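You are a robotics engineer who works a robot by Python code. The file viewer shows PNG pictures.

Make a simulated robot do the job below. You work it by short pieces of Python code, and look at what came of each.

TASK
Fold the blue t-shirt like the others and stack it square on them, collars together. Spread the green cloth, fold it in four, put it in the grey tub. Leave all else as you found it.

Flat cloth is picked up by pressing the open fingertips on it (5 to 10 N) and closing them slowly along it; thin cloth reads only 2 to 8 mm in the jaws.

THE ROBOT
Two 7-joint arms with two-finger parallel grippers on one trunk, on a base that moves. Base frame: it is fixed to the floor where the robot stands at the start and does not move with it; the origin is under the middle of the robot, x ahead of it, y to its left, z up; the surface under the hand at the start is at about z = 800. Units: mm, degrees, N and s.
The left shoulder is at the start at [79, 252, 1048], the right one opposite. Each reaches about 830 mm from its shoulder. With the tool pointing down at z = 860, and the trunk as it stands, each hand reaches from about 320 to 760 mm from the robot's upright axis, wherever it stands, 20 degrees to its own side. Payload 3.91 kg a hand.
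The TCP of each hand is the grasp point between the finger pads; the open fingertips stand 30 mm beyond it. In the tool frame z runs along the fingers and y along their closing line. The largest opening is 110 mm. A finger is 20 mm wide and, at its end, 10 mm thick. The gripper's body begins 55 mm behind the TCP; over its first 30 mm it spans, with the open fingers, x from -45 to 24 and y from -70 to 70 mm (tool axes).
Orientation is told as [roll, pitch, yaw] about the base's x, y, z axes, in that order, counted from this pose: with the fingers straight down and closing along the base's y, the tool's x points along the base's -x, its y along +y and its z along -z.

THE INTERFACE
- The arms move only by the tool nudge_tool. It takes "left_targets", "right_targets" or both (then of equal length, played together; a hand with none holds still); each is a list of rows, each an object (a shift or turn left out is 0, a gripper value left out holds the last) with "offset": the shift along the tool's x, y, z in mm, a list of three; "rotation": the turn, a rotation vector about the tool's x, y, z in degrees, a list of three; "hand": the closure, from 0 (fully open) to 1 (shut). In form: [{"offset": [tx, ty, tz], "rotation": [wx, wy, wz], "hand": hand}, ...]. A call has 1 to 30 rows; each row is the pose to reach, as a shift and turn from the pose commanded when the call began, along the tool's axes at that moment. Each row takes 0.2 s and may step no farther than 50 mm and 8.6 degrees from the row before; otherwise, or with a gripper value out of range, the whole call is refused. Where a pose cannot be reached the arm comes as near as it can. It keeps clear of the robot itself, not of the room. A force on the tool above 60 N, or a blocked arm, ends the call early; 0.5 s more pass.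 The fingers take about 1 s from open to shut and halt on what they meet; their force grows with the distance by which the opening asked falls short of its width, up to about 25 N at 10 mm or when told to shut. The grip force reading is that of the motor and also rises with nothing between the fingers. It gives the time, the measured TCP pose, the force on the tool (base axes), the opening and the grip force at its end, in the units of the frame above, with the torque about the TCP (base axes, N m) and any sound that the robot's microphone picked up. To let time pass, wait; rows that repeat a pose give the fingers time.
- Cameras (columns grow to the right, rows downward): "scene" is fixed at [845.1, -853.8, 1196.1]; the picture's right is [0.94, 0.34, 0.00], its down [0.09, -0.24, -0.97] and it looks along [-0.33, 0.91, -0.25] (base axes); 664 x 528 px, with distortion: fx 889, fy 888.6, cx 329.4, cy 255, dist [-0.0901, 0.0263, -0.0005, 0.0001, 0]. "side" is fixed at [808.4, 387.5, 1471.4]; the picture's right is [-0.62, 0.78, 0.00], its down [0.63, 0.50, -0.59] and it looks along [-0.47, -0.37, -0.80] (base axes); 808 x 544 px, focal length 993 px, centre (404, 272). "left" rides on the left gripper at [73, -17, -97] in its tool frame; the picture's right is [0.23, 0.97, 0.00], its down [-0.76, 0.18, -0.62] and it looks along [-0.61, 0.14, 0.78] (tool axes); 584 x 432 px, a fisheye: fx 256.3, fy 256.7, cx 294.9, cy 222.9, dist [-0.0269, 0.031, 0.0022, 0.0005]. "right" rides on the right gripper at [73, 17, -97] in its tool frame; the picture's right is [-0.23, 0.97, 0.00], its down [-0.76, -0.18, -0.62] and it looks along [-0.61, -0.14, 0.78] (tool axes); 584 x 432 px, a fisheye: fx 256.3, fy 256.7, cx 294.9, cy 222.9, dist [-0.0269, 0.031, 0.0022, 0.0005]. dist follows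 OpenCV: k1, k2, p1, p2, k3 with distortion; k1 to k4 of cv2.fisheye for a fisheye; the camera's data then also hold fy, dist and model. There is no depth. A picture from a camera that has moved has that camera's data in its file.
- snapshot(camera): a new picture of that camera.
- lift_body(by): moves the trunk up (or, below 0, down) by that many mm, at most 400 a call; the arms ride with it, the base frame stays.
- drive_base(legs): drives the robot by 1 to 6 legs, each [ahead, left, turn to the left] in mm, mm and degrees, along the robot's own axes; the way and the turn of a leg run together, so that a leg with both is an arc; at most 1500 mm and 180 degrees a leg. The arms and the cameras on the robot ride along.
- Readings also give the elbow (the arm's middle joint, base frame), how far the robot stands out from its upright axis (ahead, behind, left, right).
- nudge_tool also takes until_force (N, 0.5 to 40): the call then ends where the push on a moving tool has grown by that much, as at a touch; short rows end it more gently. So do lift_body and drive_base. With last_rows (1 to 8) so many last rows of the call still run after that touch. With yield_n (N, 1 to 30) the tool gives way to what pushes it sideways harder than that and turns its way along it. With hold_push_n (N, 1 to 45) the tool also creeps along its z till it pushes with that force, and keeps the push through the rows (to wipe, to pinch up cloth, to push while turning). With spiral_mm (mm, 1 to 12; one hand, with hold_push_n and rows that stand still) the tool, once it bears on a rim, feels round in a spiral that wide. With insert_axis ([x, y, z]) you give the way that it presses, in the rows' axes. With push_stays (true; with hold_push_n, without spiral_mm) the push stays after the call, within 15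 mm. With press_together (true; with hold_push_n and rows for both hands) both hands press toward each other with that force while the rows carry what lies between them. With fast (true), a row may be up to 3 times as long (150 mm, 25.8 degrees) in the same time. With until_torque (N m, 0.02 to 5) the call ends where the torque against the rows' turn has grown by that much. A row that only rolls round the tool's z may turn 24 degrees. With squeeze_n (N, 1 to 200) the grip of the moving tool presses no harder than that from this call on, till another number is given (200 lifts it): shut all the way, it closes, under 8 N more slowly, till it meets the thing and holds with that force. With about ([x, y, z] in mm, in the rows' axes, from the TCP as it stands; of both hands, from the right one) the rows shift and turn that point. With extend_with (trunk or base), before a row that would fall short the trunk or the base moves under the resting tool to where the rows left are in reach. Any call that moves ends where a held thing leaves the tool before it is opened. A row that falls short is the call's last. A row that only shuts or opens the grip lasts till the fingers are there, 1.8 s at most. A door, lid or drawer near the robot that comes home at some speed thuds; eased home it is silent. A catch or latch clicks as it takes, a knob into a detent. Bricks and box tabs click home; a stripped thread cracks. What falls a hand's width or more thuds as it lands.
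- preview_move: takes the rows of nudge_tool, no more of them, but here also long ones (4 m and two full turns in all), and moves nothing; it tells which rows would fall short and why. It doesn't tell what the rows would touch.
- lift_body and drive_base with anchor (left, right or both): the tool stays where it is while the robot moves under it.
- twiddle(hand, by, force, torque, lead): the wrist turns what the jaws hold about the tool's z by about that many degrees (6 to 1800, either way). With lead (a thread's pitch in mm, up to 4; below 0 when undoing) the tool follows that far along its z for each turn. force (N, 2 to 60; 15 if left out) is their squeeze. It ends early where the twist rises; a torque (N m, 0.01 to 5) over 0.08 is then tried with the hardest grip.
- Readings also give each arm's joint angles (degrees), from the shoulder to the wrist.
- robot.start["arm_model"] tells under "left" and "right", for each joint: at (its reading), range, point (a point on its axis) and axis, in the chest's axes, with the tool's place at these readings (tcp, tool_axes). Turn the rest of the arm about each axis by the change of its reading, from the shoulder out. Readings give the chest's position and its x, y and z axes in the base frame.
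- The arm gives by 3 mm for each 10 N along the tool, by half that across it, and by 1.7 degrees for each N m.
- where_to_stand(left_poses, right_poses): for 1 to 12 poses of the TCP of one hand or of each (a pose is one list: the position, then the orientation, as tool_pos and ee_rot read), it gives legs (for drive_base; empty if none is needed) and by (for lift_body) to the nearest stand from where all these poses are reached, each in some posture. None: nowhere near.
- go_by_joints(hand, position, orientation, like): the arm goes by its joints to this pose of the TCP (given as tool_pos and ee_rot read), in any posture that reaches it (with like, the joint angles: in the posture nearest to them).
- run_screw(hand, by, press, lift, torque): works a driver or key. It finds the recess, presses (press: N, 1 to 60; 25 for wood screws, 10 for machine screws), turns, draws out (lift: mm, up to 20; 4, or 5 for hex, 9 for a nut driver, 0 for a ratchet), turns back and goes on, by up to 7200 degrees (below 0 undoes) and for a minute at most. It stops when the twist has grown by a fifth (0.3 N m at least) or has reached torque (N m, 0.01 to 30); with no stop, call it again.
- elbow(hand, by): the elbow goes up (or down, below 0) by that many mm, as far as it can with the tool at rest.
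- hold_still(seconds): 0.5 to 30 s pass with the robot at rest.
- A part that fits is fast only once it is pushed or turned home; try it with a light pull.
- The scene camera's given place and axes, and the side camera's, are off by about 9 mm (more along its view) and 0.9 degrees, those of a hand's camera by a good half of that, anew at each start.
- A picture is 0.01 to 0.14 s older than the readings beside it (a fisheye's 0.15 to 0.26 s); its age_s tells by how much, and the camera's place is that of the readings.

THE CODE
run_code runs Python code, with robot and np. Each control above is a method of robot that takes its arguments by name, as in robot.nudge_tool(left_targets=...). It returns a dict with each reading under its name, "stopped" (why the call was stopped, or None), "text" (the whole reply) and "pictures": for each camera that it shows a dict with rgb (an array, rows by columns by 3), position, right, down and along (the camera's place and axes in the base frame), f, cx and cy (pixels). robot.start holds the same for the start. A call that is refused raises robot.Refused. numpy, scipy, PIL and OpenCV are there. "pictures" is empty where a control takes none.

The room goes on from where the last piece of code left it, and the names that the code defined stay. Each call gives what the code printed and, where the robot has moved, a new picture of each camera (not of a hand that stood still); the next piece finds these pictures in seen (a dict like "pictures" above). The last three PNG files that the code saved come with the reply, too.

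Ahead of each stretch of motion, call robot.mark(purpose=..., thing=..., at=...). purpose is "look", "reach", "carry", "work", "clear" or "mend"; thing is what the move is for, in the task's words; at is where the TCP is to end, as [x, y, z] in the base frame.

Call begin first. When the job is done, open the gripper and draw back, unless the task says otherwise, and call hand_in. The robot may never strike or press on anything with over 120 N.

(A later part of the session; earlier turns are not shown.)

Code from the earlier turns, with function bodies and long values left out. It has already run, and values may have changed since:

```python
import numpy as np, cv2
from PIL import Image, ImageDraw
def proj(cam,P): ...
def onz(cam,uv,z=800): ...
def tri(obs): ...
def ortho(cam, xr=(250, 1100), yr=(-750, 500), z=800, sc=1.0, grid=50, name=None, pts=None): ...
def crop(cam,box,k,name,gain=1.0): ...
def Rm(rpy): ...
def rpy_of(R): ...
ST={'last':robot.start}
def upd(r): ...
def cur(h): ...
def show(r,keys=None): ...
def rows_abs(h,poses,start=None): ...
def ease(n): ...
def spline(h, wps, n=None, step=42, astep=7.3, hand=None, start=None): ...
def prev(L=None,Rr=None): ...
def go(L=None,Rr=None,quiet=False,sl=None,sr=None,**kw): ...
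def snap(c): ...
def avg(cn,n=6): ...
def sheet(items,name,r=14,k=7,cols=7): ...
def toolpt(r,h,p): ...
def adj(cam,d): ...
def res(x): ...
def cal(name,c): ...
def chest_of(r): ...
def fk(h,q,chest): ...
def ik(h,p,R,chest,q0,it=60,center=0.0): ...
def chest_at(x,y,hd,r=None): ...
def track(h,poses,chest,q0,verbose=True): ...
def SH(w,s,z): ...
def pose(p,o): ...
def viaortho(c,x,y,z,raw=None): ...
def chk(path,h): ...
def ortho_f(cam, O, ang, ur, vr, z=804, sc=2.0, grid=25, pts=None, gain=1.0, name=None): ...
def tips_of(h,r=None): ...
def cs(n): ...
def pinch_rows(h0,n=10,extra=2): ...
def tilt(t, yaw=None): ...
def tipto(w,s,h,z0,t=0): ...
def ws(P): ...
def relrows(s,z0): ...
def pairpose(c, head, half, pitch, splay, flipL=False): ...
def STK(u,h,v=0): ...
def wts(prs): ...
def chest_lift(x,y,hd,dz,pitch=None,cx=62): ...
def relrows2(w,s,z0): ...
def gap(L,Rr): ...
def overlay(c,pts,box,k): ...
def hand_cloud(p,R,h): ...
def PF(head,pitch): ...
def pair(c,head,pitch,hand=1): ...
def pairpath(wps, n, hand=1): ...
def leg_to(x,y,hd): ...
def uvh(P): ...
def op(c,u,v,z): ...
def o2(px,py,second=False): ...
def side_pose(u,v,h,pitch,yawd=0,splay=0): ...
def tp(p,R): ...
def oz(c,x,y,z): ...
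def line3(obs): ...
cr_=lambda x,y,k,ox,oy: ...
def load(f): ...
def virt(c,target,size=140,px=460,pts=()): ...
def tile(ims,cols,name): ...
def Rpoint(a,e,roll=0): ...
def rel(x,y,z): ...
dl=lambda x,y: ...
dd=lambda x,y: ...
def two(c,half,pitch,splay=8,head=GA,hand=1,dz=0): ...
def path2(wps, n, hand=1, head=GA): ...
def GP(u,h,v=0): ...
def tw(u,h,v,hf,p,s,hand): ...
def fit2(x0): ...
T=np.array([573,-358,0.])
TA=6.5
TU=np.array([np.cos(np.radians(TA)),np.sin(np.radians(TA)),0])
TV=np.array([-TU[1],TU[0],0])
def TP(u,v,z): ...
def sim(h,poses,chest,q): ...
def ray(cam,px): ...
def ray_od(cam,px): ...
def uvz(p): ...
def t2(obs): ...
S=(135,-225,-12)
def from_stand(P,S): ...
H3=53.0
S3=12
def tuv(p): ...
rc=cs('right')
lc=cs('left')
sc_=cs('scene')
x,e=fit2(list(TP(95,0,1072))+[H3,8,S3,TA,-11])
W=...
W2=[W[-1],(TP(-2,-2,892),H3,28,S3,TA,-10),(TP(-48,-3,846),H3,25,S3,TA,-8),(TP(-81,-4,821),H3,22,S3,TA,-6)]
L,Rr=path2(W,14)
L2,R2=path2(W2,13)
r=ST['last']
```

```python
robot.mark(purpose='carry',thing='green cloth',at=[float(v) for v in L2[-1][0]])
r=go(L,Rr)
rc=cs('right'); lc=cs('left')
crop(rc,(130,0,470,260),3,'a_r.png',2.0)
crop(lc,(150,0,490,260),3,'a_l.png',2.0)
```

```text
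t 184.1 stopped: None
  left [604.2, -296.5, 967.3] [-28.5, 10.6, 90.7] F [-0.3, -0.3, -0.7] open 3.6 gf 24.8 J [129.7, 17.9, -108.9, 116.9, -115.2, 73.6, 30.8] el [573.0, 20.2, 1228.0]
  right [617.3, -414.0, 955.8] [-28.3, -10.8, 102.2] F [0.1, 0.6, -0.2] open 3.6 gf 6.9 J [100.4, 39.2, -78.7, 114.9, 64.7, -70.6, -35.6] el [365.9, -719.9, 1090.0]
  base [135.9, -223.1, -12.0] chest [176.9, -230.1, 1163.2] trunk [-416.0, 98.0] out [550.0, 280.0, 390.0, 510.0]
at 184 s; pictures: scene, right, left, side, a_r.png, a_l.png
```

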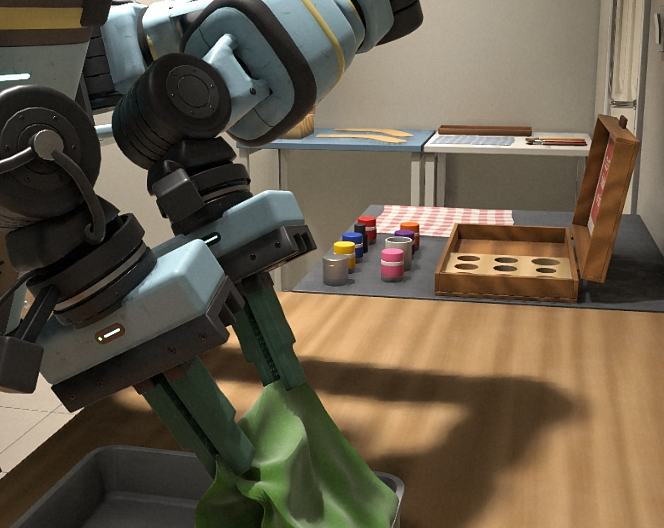

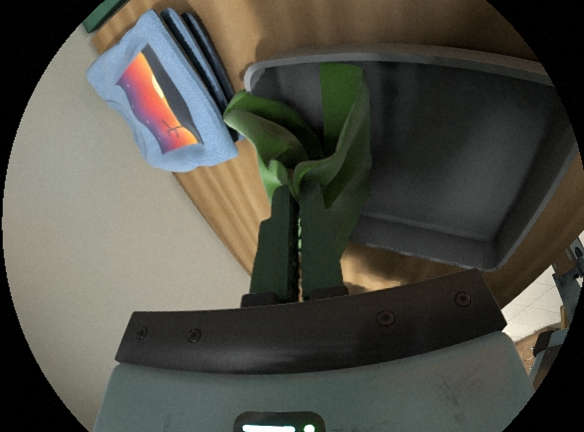

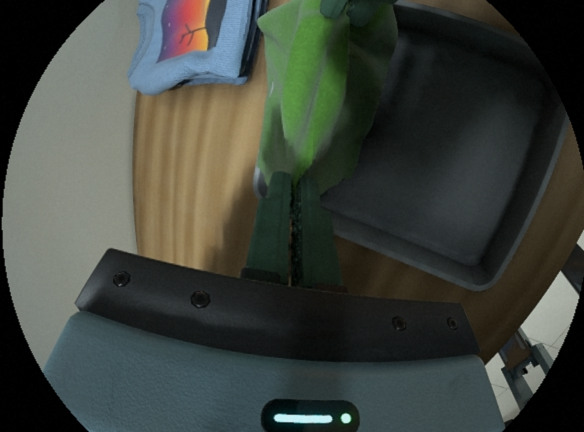

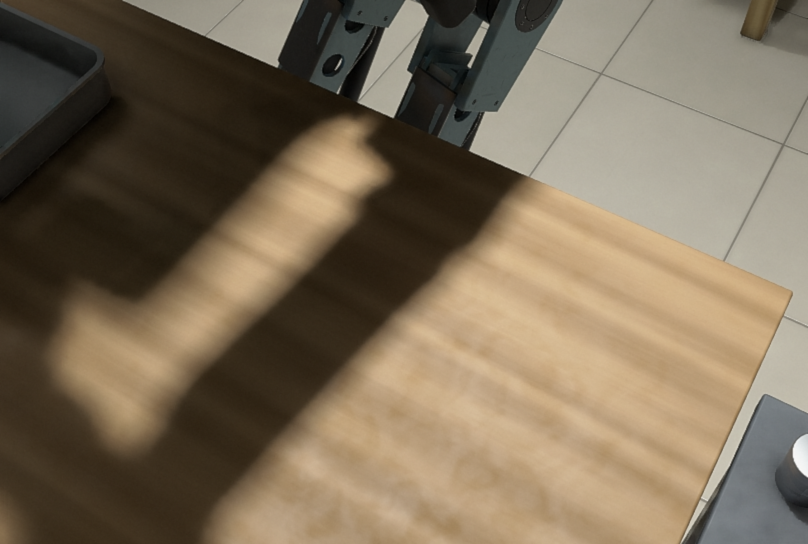

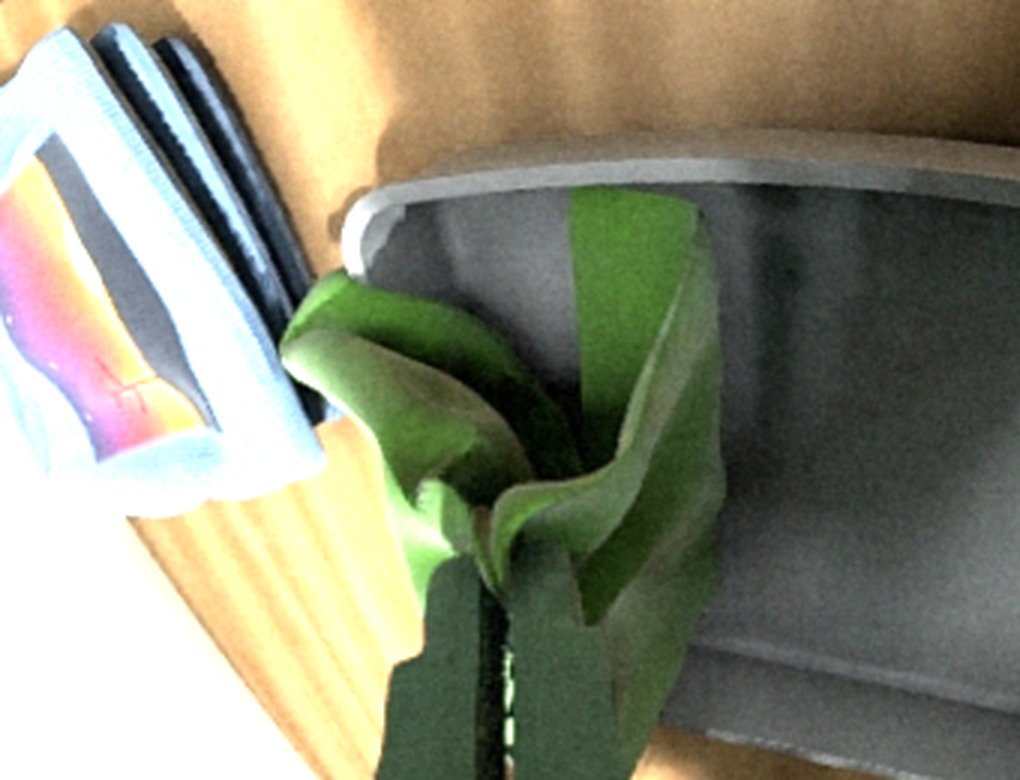

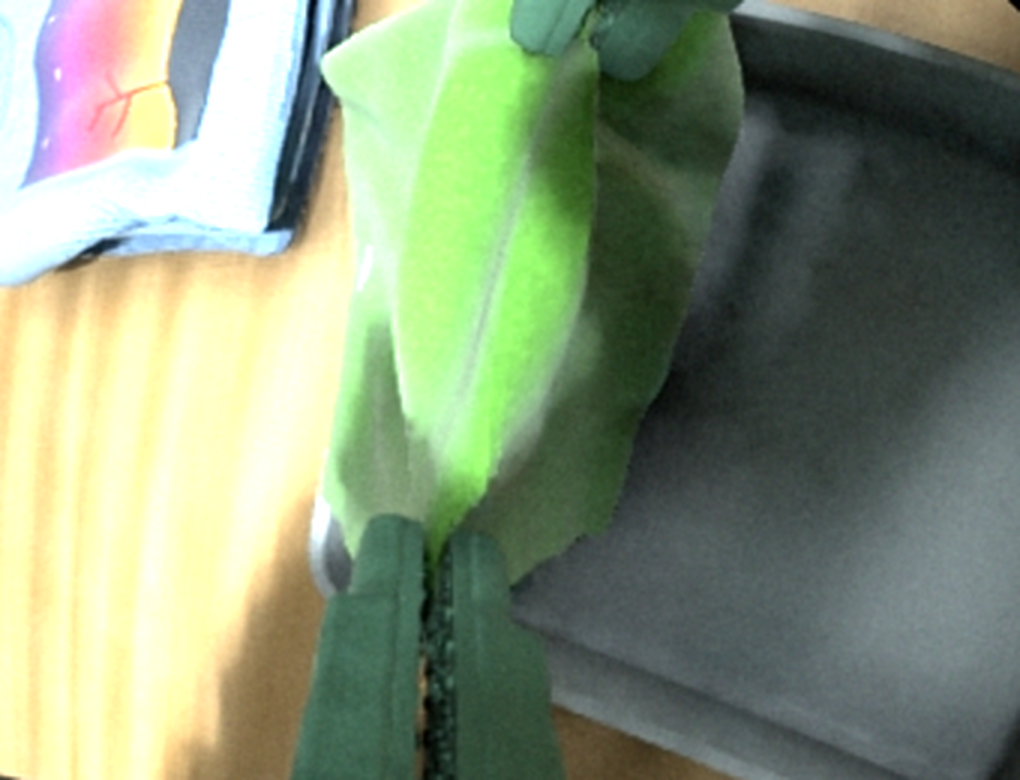

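```python
ortho_f(rc,T,TA,(-60,200),(-150,150),z=806,sc=3.0,gain=2.0,name='a_r.png')
for px in ((130+572/3,190/3),(130+582/3,430/3),(130+698/3,205/3)): print('near half',tuv(onz(rc,px,806)))
print('far corner',t2([(rc,(130+283/3,355/3)),(lc,(150+322/3,68/3))]), tuv(tri([(rc,(130+283/3,355/3)),(lc,(150+322/3,68/3))])[0]))
print([tuv(onz(lc,(150+612/3,530/3),z)) for z in (806,820,840)])
sc_=cs('scene'); crop(sc_,(170,350,430,528),4,'a_sc.png',1.6)
a=np.mean([cs('right')['rgb'].astype(float) for i in range(6)],0)
im=np.clip(255*(a[30:230,200:400]/255*1.6)**0.7,0,255).astype(np.uint8); Image.fromarray(im).resize((1000,1000),Image.BICUBIC).save('a_l.png')
```

```text
near half [78.0, -95.0, 806.0]
near half [90.0, -4.0, 806.0]
near half [40.0, -90.0, 806.0]
far corner ([133.0, -451.0, 865.0], array([1.7, 1.7])) [157.0, -71.0, 865.0]
[[41.0, 62.0, 806.0], [39.0, 59.0, 820.0], [36.0, 55.0, 840.0]]
at 184 s; pictures: a_r.png, a_sc.png, a_l.png
```

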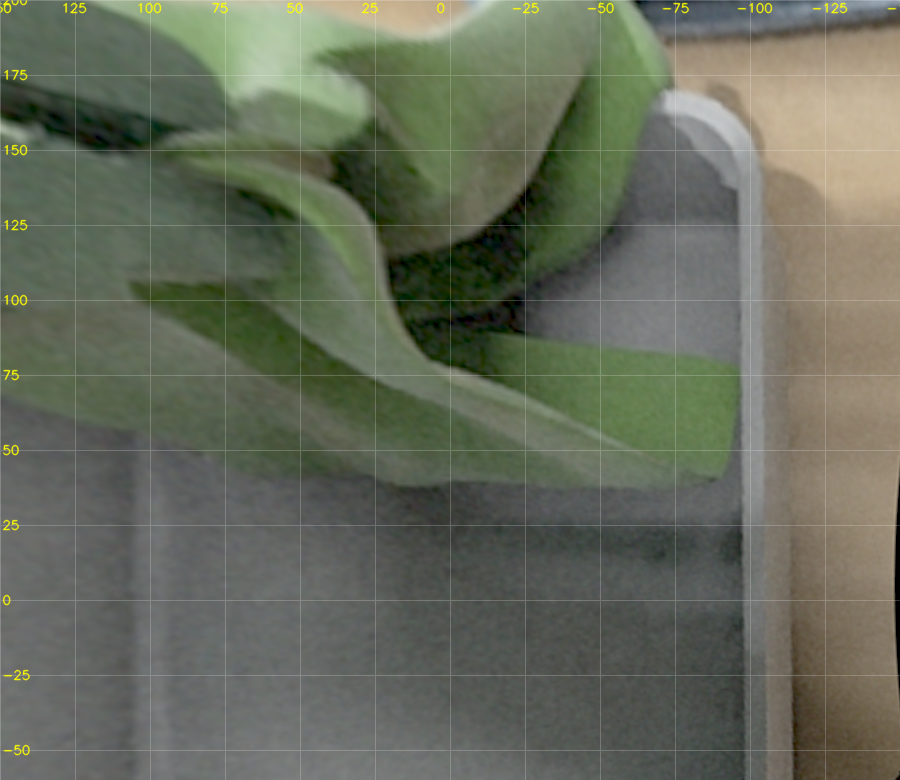

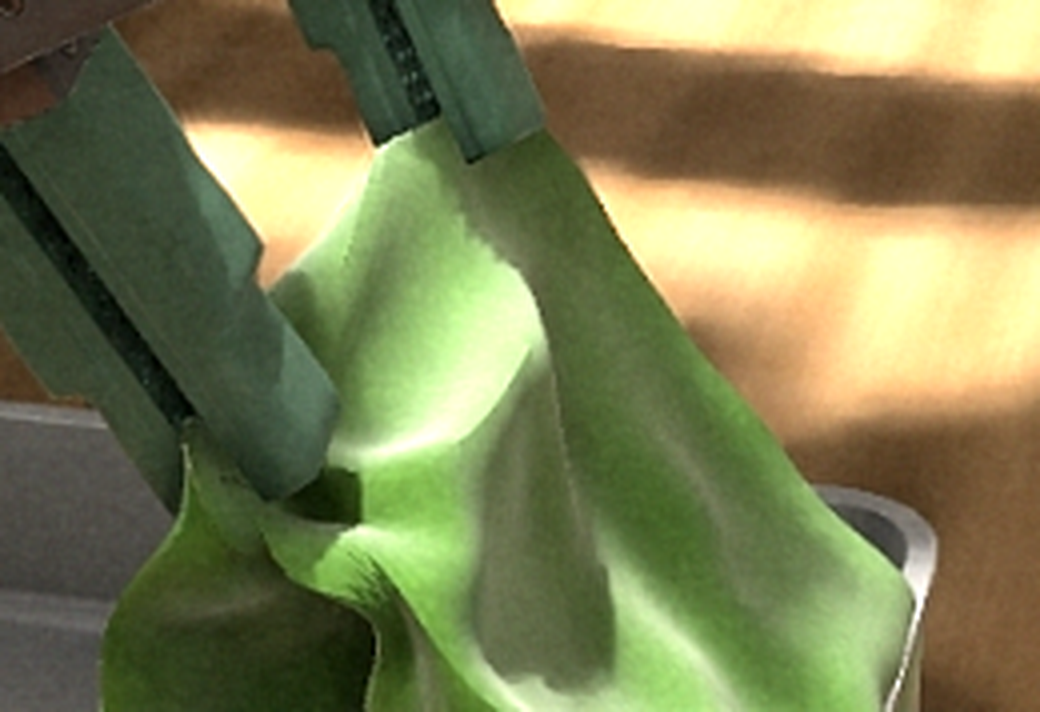

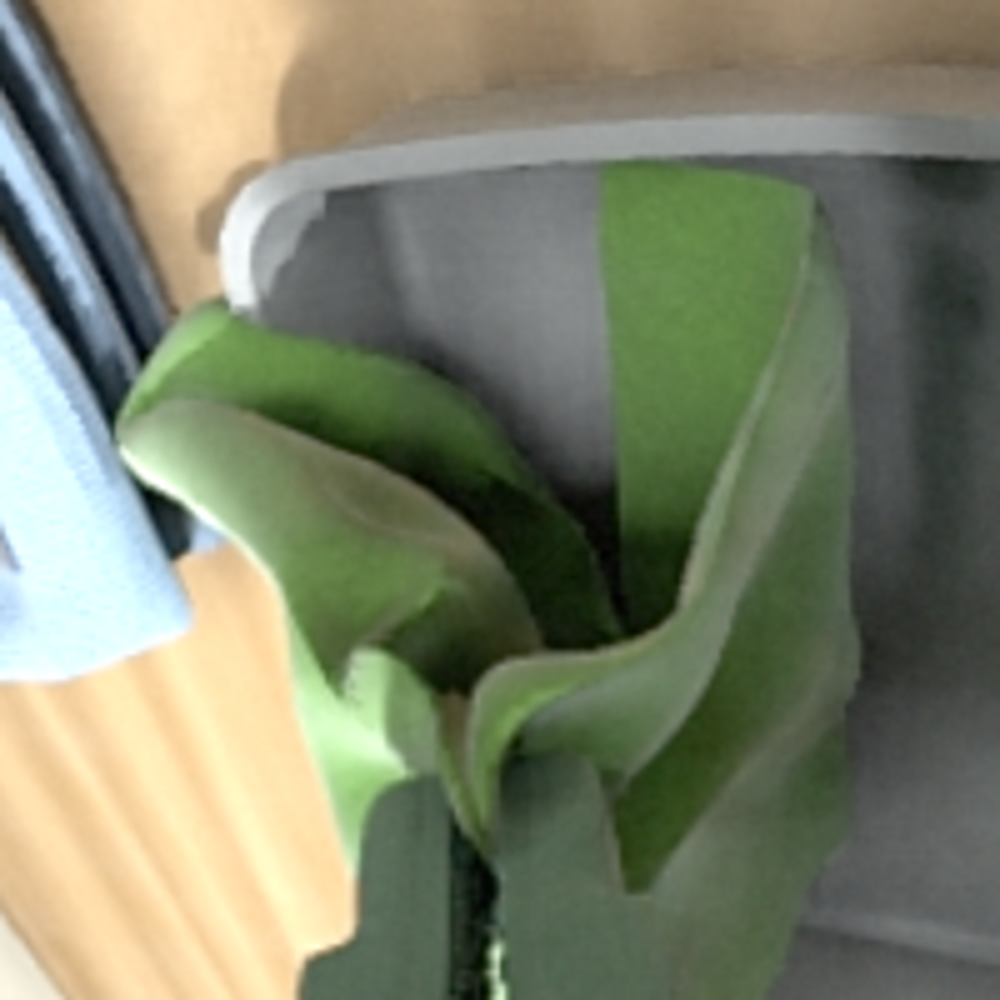

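```python
W2=[W[-1],(TP(0,-1,922),H3,30,S3,TA,-10),(TP(-42,-2,888),H3,29,S3,TA,-9),(TP(-70,-3,850),H3,25,S3,TA,-7),(TP(-84,-4,822),H3,22,S3,TA,-6)]
L2,R2=path2(W2,14)
chk(L2,'left');chk(R2,'right'); p=prev(L2,R2)
if 'every row is in reach' in p['text']:
    r=go(L2,R2)
    rc=cs('right'); lc=cs('left')
    crop(rc,(100,0,470,280),3,'a_r.png',2.0)
    crop(lc,(100,0,470,280),3,'a_l.png',2.0)
```

```text
left rows 14 max step 15.1 1.5
right rows 14 max step 15.0 1.5
every row is in reach
t 187.6 stopped: None
  left [473.0, -313.8, 849.4] [-22.3, 11.3, 91.9] F [-0.5, -0.3, 0.0] open 3.6 gf 25.3 J [115.9, 4.3, -116.4, 123.4, -128.4, 78.0, 55.0] el [574.0, -58.9, 1144.9]
  right [486.5, -431.3, 843.0] [-22.5, -10.8, 101.2] F [0.1, 1.1, 0.9] open 3.6 gf 6.4 J [86.8, 50.9, -88.5, 132.9, 47.8, -67.2, -25.2] el [294.0, -757.8, 1043.9]
  base [135.9, -223.1, -12.0] chest [177.2, -230.1, 1162.3] trunk [-416.0, 98.0] out [460.0, 280.0, 330.0, 560.0]
at 188 s; pictures: scene, right, left, side, a_r.png, a_l.png
```

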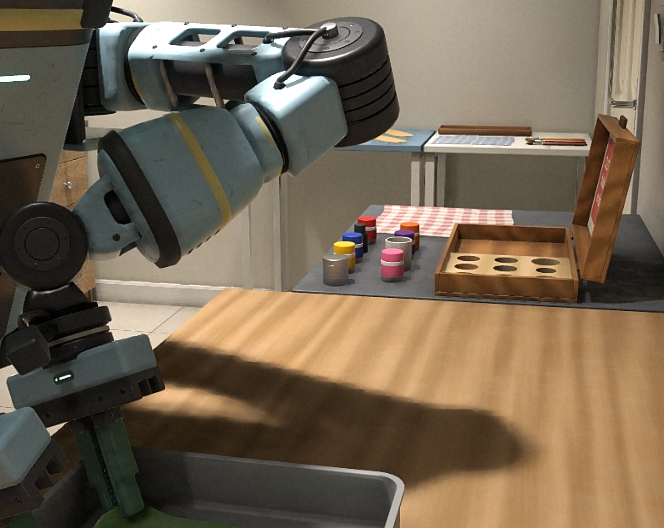

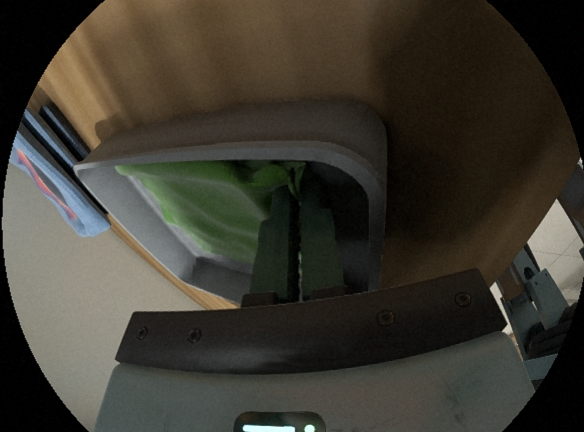

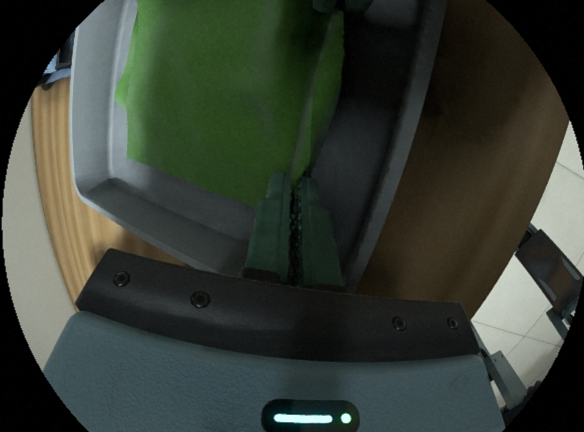

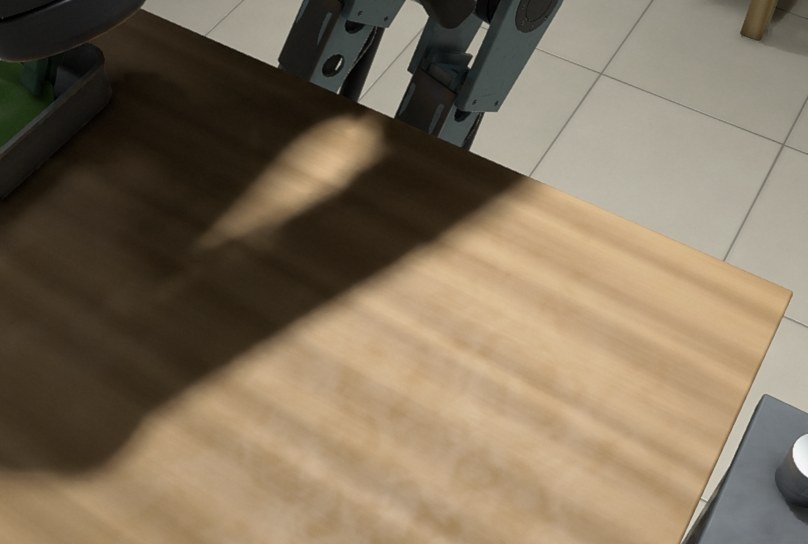

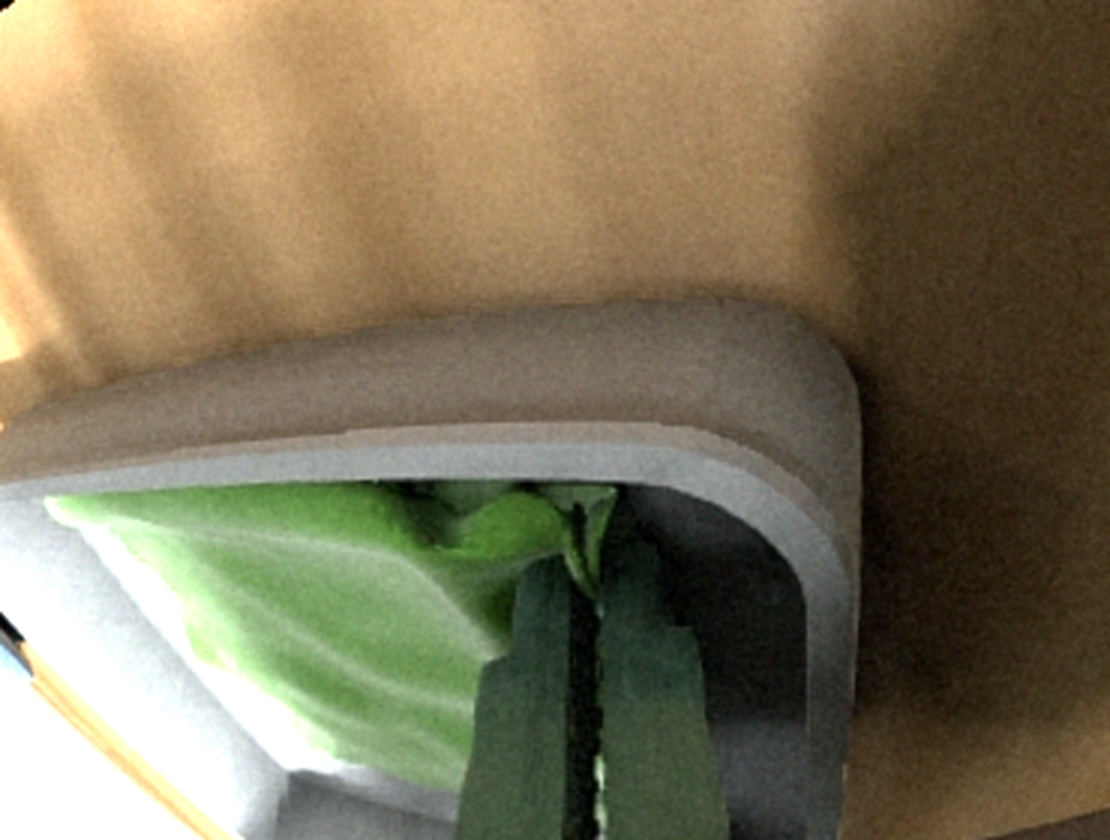

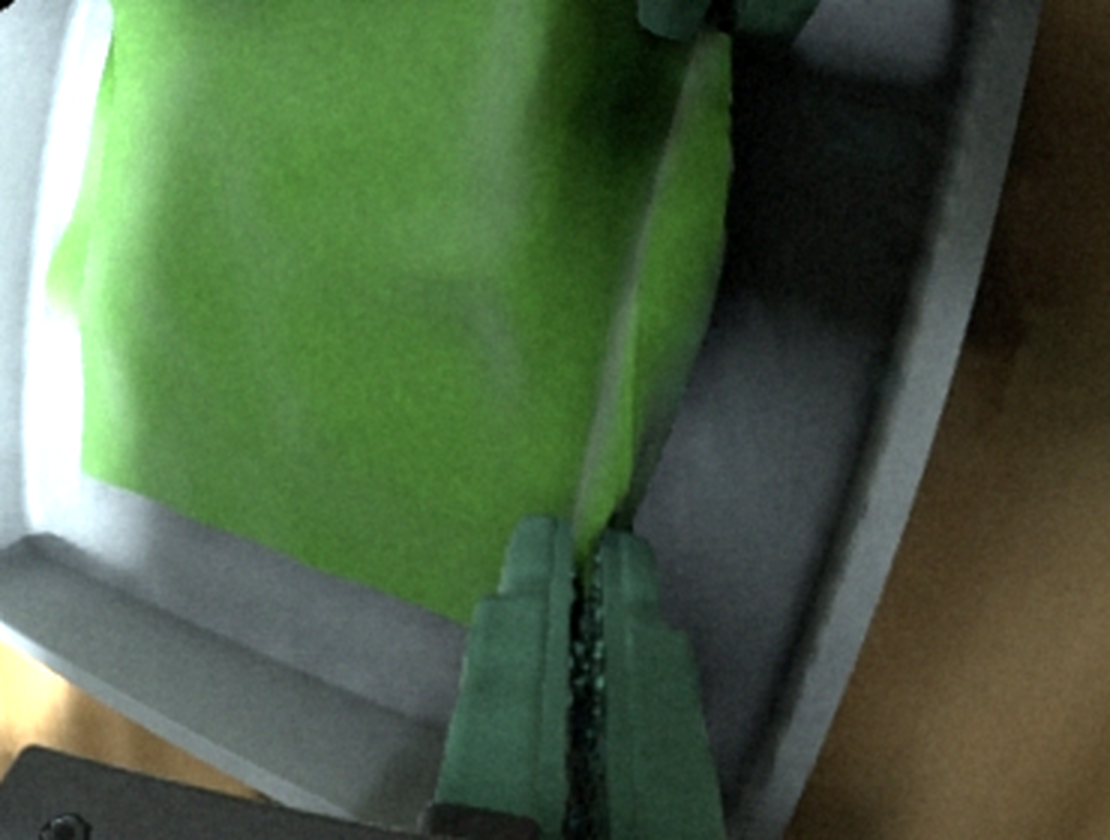

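```python
ortho_f(lc,T,TA,(-150,150),(-130,130),z=810,sc=3.0,gain=1.6,name='a_l.png')
ortho_f(lc,T,TA,(-170,150),(-130,130),z=848,sc=3.0,gain=2.0,name='a_l2.png')
print([tuv(p) for p in tips_of('left')+tips_of('right')])
```

```text
[[-81.0, 59.0, 821.0], [-72.0, 59.0, 825.0], [-84.0, 59.0, 820.0], [-94.0, 59.0, 816.0], [-83.0, 39.0, 825.0], [-73.0, 39.0, 829.0], [-86.0, 39.0, 823.0], [-95.0, 39.0, 820.0], [-82.0, -47.0, 818.0], [-73.0, -47.0, 822.0], [-86.0, -47.0, 817.0], [-95.0, -47.0, 813.0], [-81.0, -67.0, 815.0], [-71.0, -67.0, 818.0], [-84.0, -67.0, 813.0], [-93.0, -67.0, 809.0]]
at 188 s; pictures: a_l.png, a_l2.png
```

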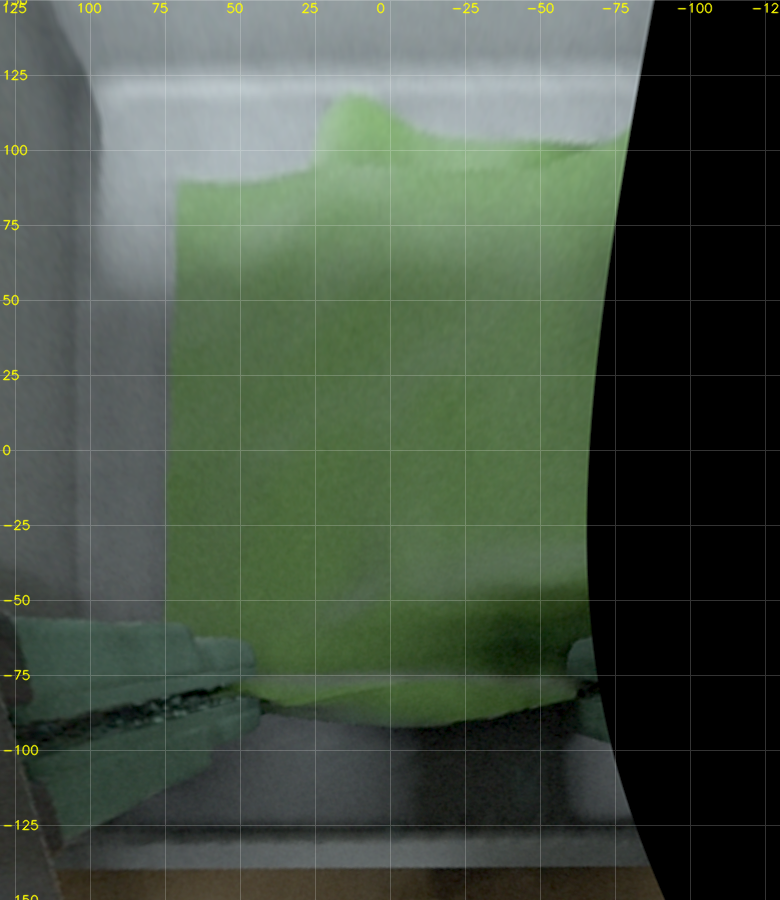

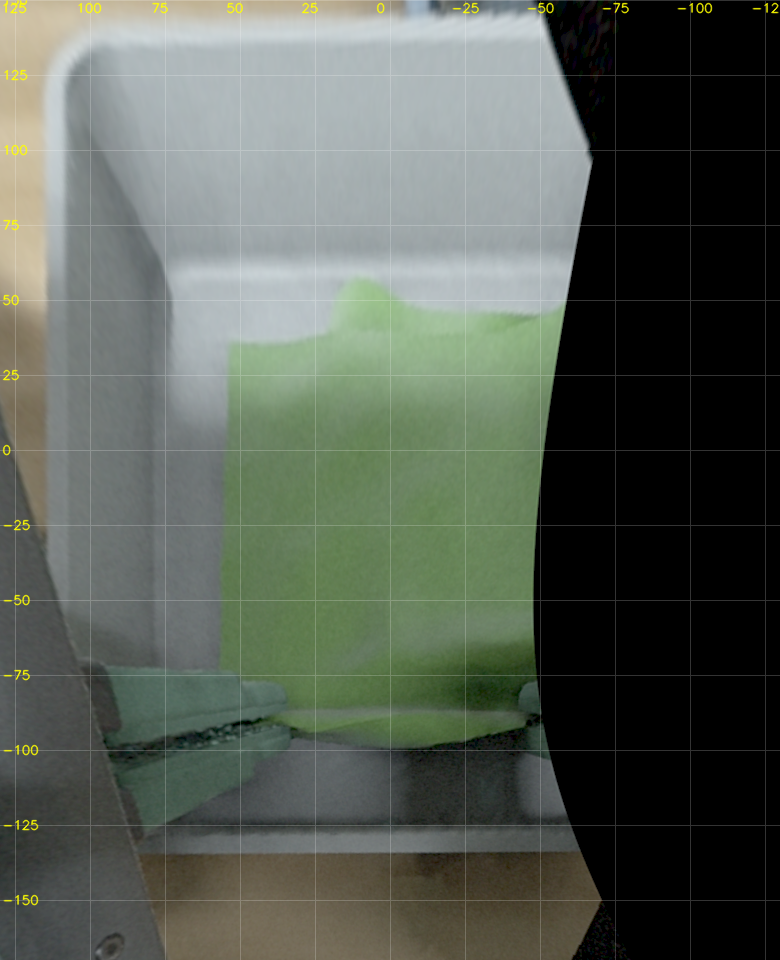

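```python
L=[];Rr=[]
for u,z,pt,h in ((-83.5,824,22,0.9),(-82.5,827,21,0.82),(-81.5,832,20,0.8),(-82,843,19,0.8)):
    a,b=two(TP(u,-4,z),H3,pt,S3,TA,h,-6); L.append(a); Rr.append(b)
L2,R2=path2([(TP(-82,-4,843),H3,19,S3,TA,-6),(TP(-80,-4,895),H3+4,13,S3-1,TA,-6),(TP(-55,5,1000),105,2,3,TA,-6)],9)
hs=[0.8,0.78,0.7,0.55,0.4,0.25,0.1,0,0]
L+=[(p[0],p[1],float(h)) for p,h in zip(L2,hs)]; Rr+=[(p[0],p[1],float(h)) for p,h in zip(R2,hs)]
chk(L,'left');chk(Rr,'right'); print(gap(L,Rr)); p=prev(L,Rr)
r=ST['last']
for h,pp in (('left',L),('right',Rr)):
    q,w,js,err,el=sim(h,pp,chest_of(r),r[h+'_joint angles']); print(h,q.round(),w,js,err,el[-1].round())
print([tuv(a[0]+30*a[1][:,2]) for a in L])
```

```text
left rows 13 max step 25.0 2.8
right rows 13 max step 23.0 2.8
[15, 15, 15, 15, 16, 17, 18, 22, 30, 41, 56, 69, 77]
every row is in reach
left [132.  24. -94. 122. -79.  82.  25.] 19 4 0.2 [ 566.   55. 1243.]
right [113.  42. -77. 117.  94. -97. -33.] 11 4 0.2 [ 362. -732. 1153.]
[[-84.0, 49.0, 824.0], [-83.0, 49.0, 827.0], [-82.0, 49.0, 832.0], [-82.0, 49.0, 843.0], [-82.0, 49.0, 855.0], [-81.0, 51.0, 873.0], [-80.0, 53.0, 894.0], [-78.0, 57.0, 914.0], [-75.0, 65.0, 935.0], [-70.0, 76.0, 955.0], [-64.0, 90.0, 975.0], [-58.0, 102.0, 991.0], [-55.0, 110.0, 1000.0]]
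at 188 s; pictures: scene, side
```

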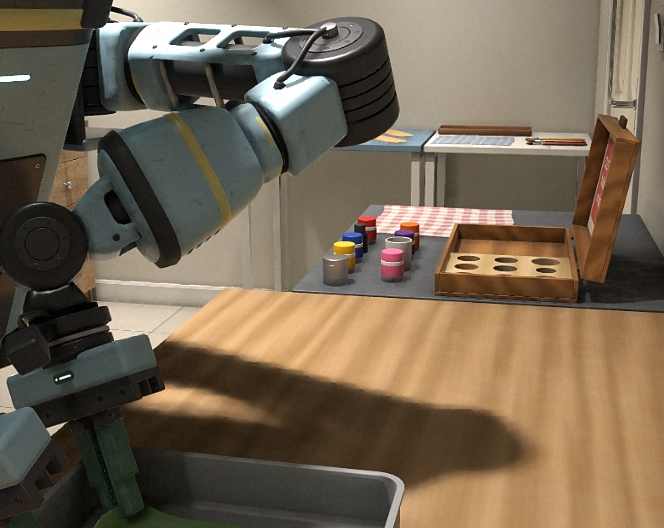

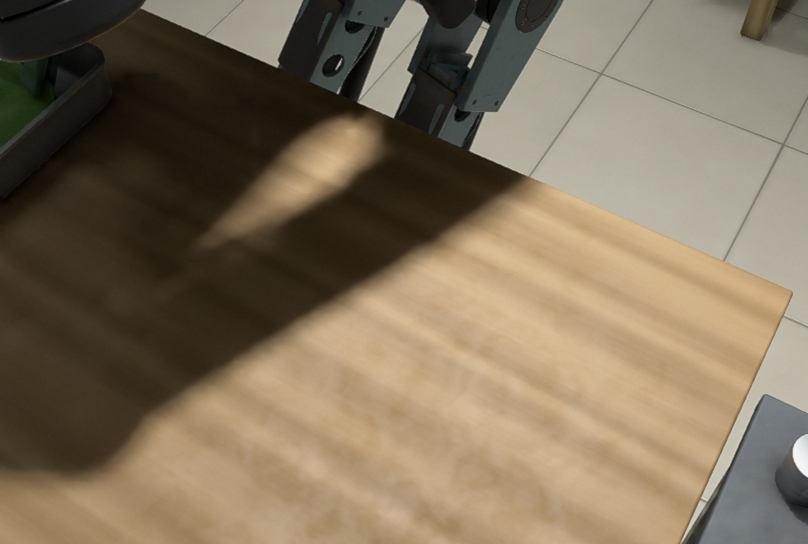

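```python
robot.mark(purpose='clear',thing='green cloth',at=[float(v) for v in L[-1][0]])
r=go(L,Rr)
rc=cs('right'); lc=cs('left')
ortho_f(lc,T,TA,(-150,150),(-140,140),z=810,sc=3.0,gain=1.6,name='a_l.png')
ortho_f(rc,T,TA,(-150,150),(-140,140),z=810,sc=3.0,gain=1.6,name='a_r.png')
```

```text
t 190.8 stopped: None
  left [502.8, -254.1, 1030.4] [-2.0, 3.1, 96.6] F [0.1, 0.4, -0.2] open 109.8 gf 0.2 J [131.9, 23.9, -93.8, 122.0, -78.6, 82.6, 25.8] el [566.9, 55.0, 1242.0]
  right [527.6, -465.8, 1023.6] [-2.2, -3.2, 96.7] F [0.0, 0.1, -0.2] open 109.5 gf 0.0 J [113.3, 42.2, -76.7, 117.5, 94.3, -97.5, -33.0] el [361.2, -734.0, 1151.1]
  base [135.9, -223.1, -12.0] chest [177.3, -230.6, 1161.2] trunk [-416.0, 98.0] out [500.0, 280.0, 420.0, 520.0]
at 191 s; pictures: scene, right, left, side, a_l.png, a_r.png
```

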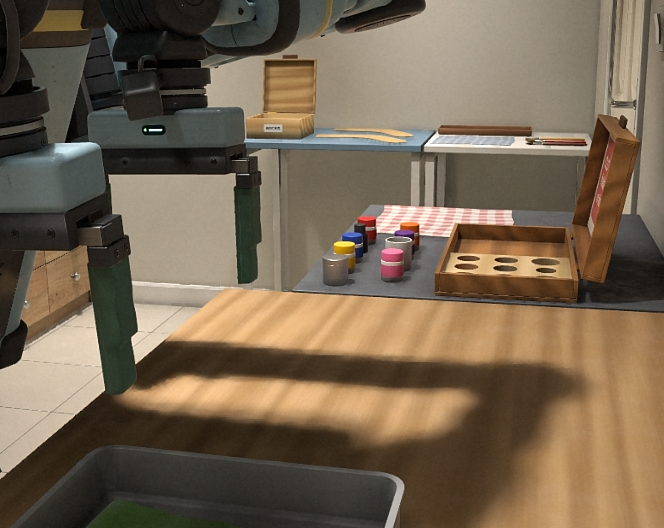

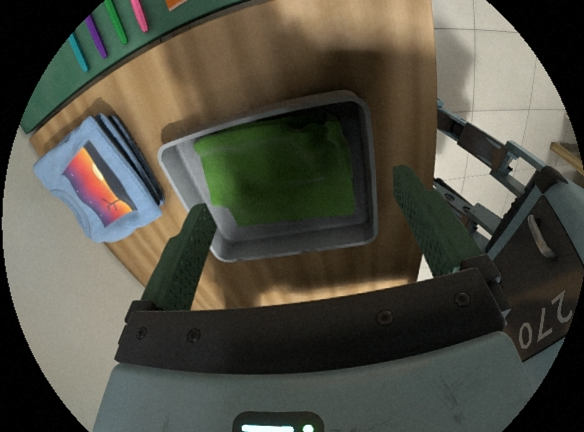

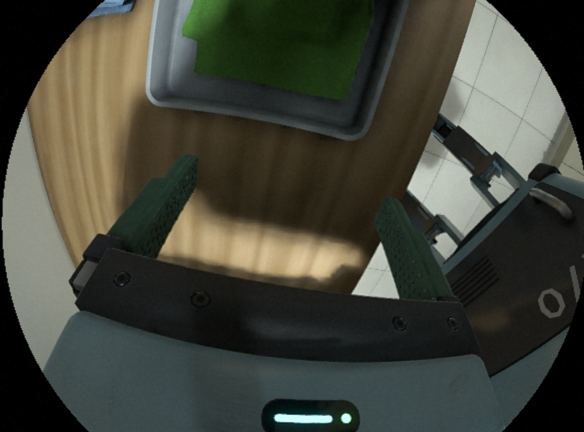

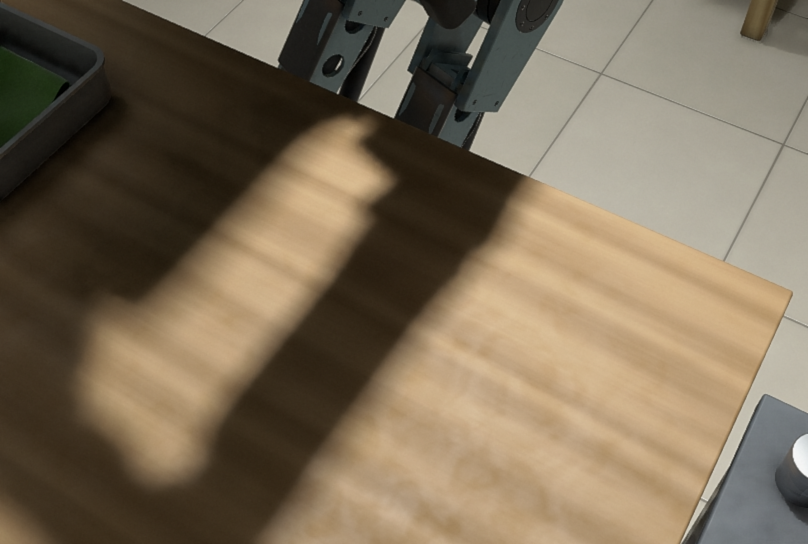

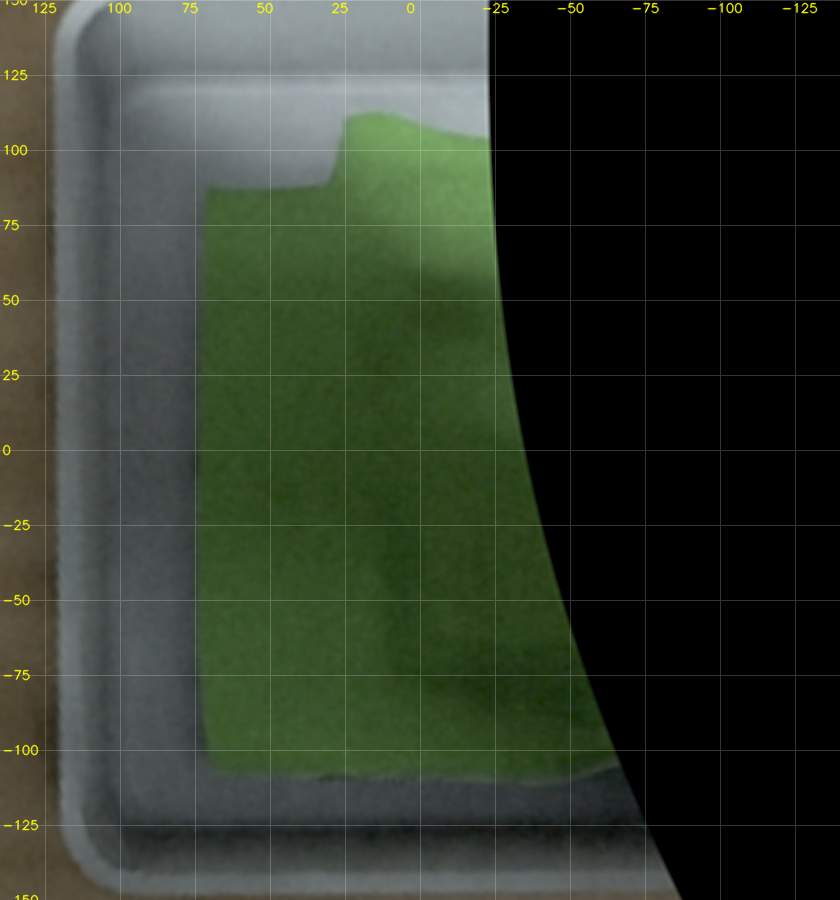

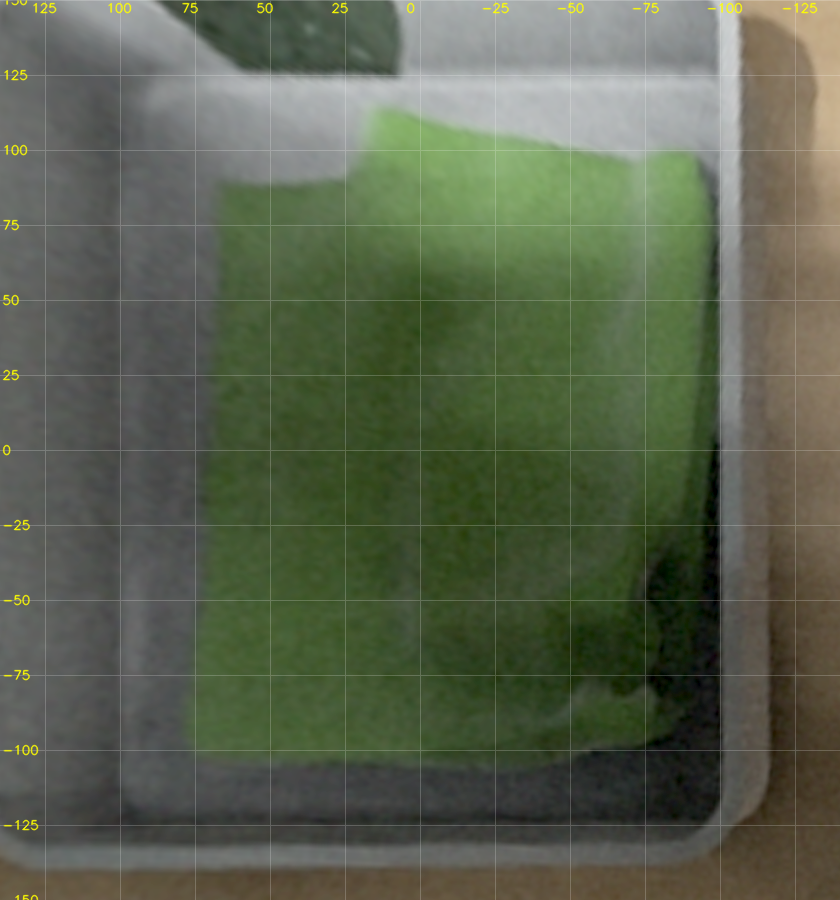

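```python
def avgcam(n,k=16):
    c=cs(n); a=c['rgb'].astype(float)
    for i in range(k-1): a+=robot.snapshot(camera=n)['pictures'][n]['rgb']
    c=dict(c); c['rgbf']=a/k; c['rgb']=np.clip(a/k+.5,0,255).astype(np.uint8); return c
rc=avgcam('right'); lc=avgcam('left')
def enh(c,box,k,g,name):
    a=c['rgbf'][box[1]:box[3],box[0]:box[2]]
    a=cv2.resize(a,None,fx=k,fy=k,interpolation=cv2.INTER_CUBIC)
    Image.fromarray(np.clip(a*g,0,255).astype(np.uint8)).save(name)
enh(rc,(175,95,385,250),5,2.6,'a_r.png'); enh(lc,(160,0,400,125),5,2.6,'a_l.png')
sd=avgcam('side',8); sc_=avgcam('scene',8)
a=cv2.resize(sd['rgbf'][20:170,0:120],None,fx=5,fy=5,interpolation=cv2.INTER_CUBIC); Image.fromarray(np.clip(a*2.6,0,255).astype(np.uint8)).save('a_s.png')
```

```text
at 191 s; pictures: a_r.png, a_l.png, a_s.png
```

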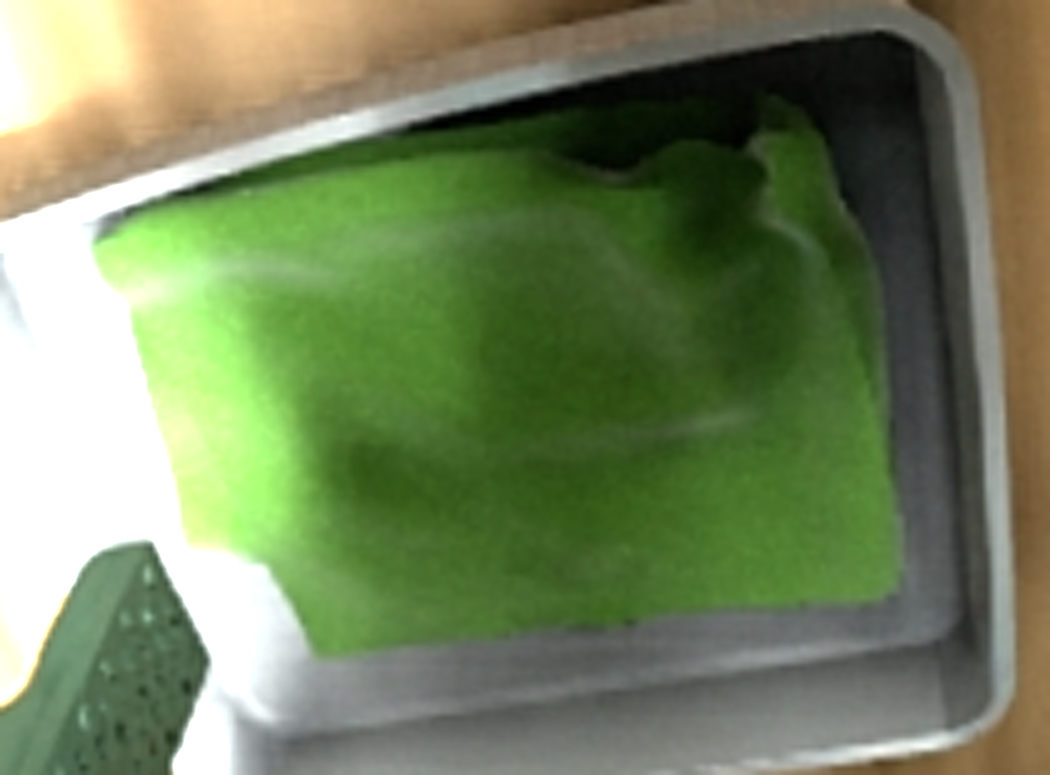

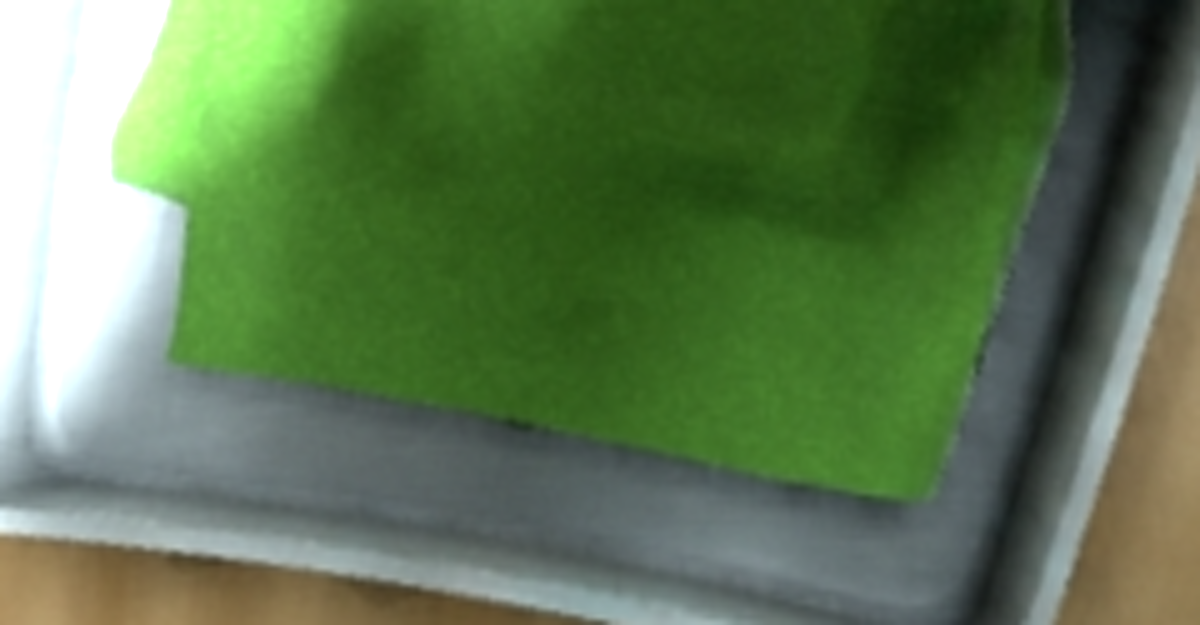

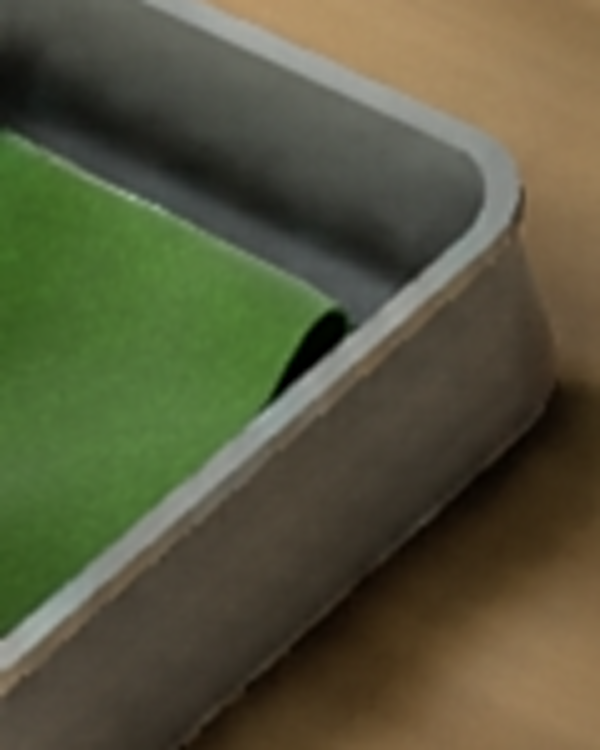

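```python
rc=avgcam('right',40); lc=avgcam('left',40)
from scipy.ndimage import map_coordinates, gaussian_filter
def orth_g(c,z=810,ur=(-130,130),vr=(-115,100),s=4):
    us=np.arange(ur[1],ur[0],-1/s); vs=np.arange(vr[1],vr[0],-1/s)
    UU,VV=np.meshgrid(us,vs,indexing='ij'); P=T+UU[...,None]*TU+VV[...,None]*TV+np.array([0,0,z])
    px=np.asarray(proj(c,P.reshape(-1,3))).reshape(UU.shape+(-1,))
    return np.stack([map_coordinates(c['rgbf'][...,k],[px[...,1],px[...,0]],order=3) for k in range(3)],-1)
outs=[]
for c in (lc,rc):
    a=orth_g(c); g=np.log(np.clip(a[...,1],3,255)); msk=(a[...,1]>1.25*a[...,2]+3).astype(float)
    lo=gaussian_filter(g*msk,60)/np.maximum(gaussian_filter(msk,60),1e-3)
    d=np.clip(128+(g-lo)*450,0,255)*msk; d=np.repeat(d[...,None],3,-1).astype(np.uint8).copy()
    for v in range(-100,101,25): cv2.putText(d,str(v),(int((100-v)*4)-10,14),0,0.45,(255,255,0),1)
    for u in range(-125,126,25): cv2.putText(d,str(u),(2,int((130-u)*4)+4),0,0.45,(255,255,0),1)
    outs.append(d)
tile(outs,2,'a_l.png')
print(tuv(lc['position']),tuv(rc['position']))
```

```text
[-44.0, 43.0, 1132.0] [-76.0, -187.0, 1117.0]
at 191 s; pictures: a_l.png
```

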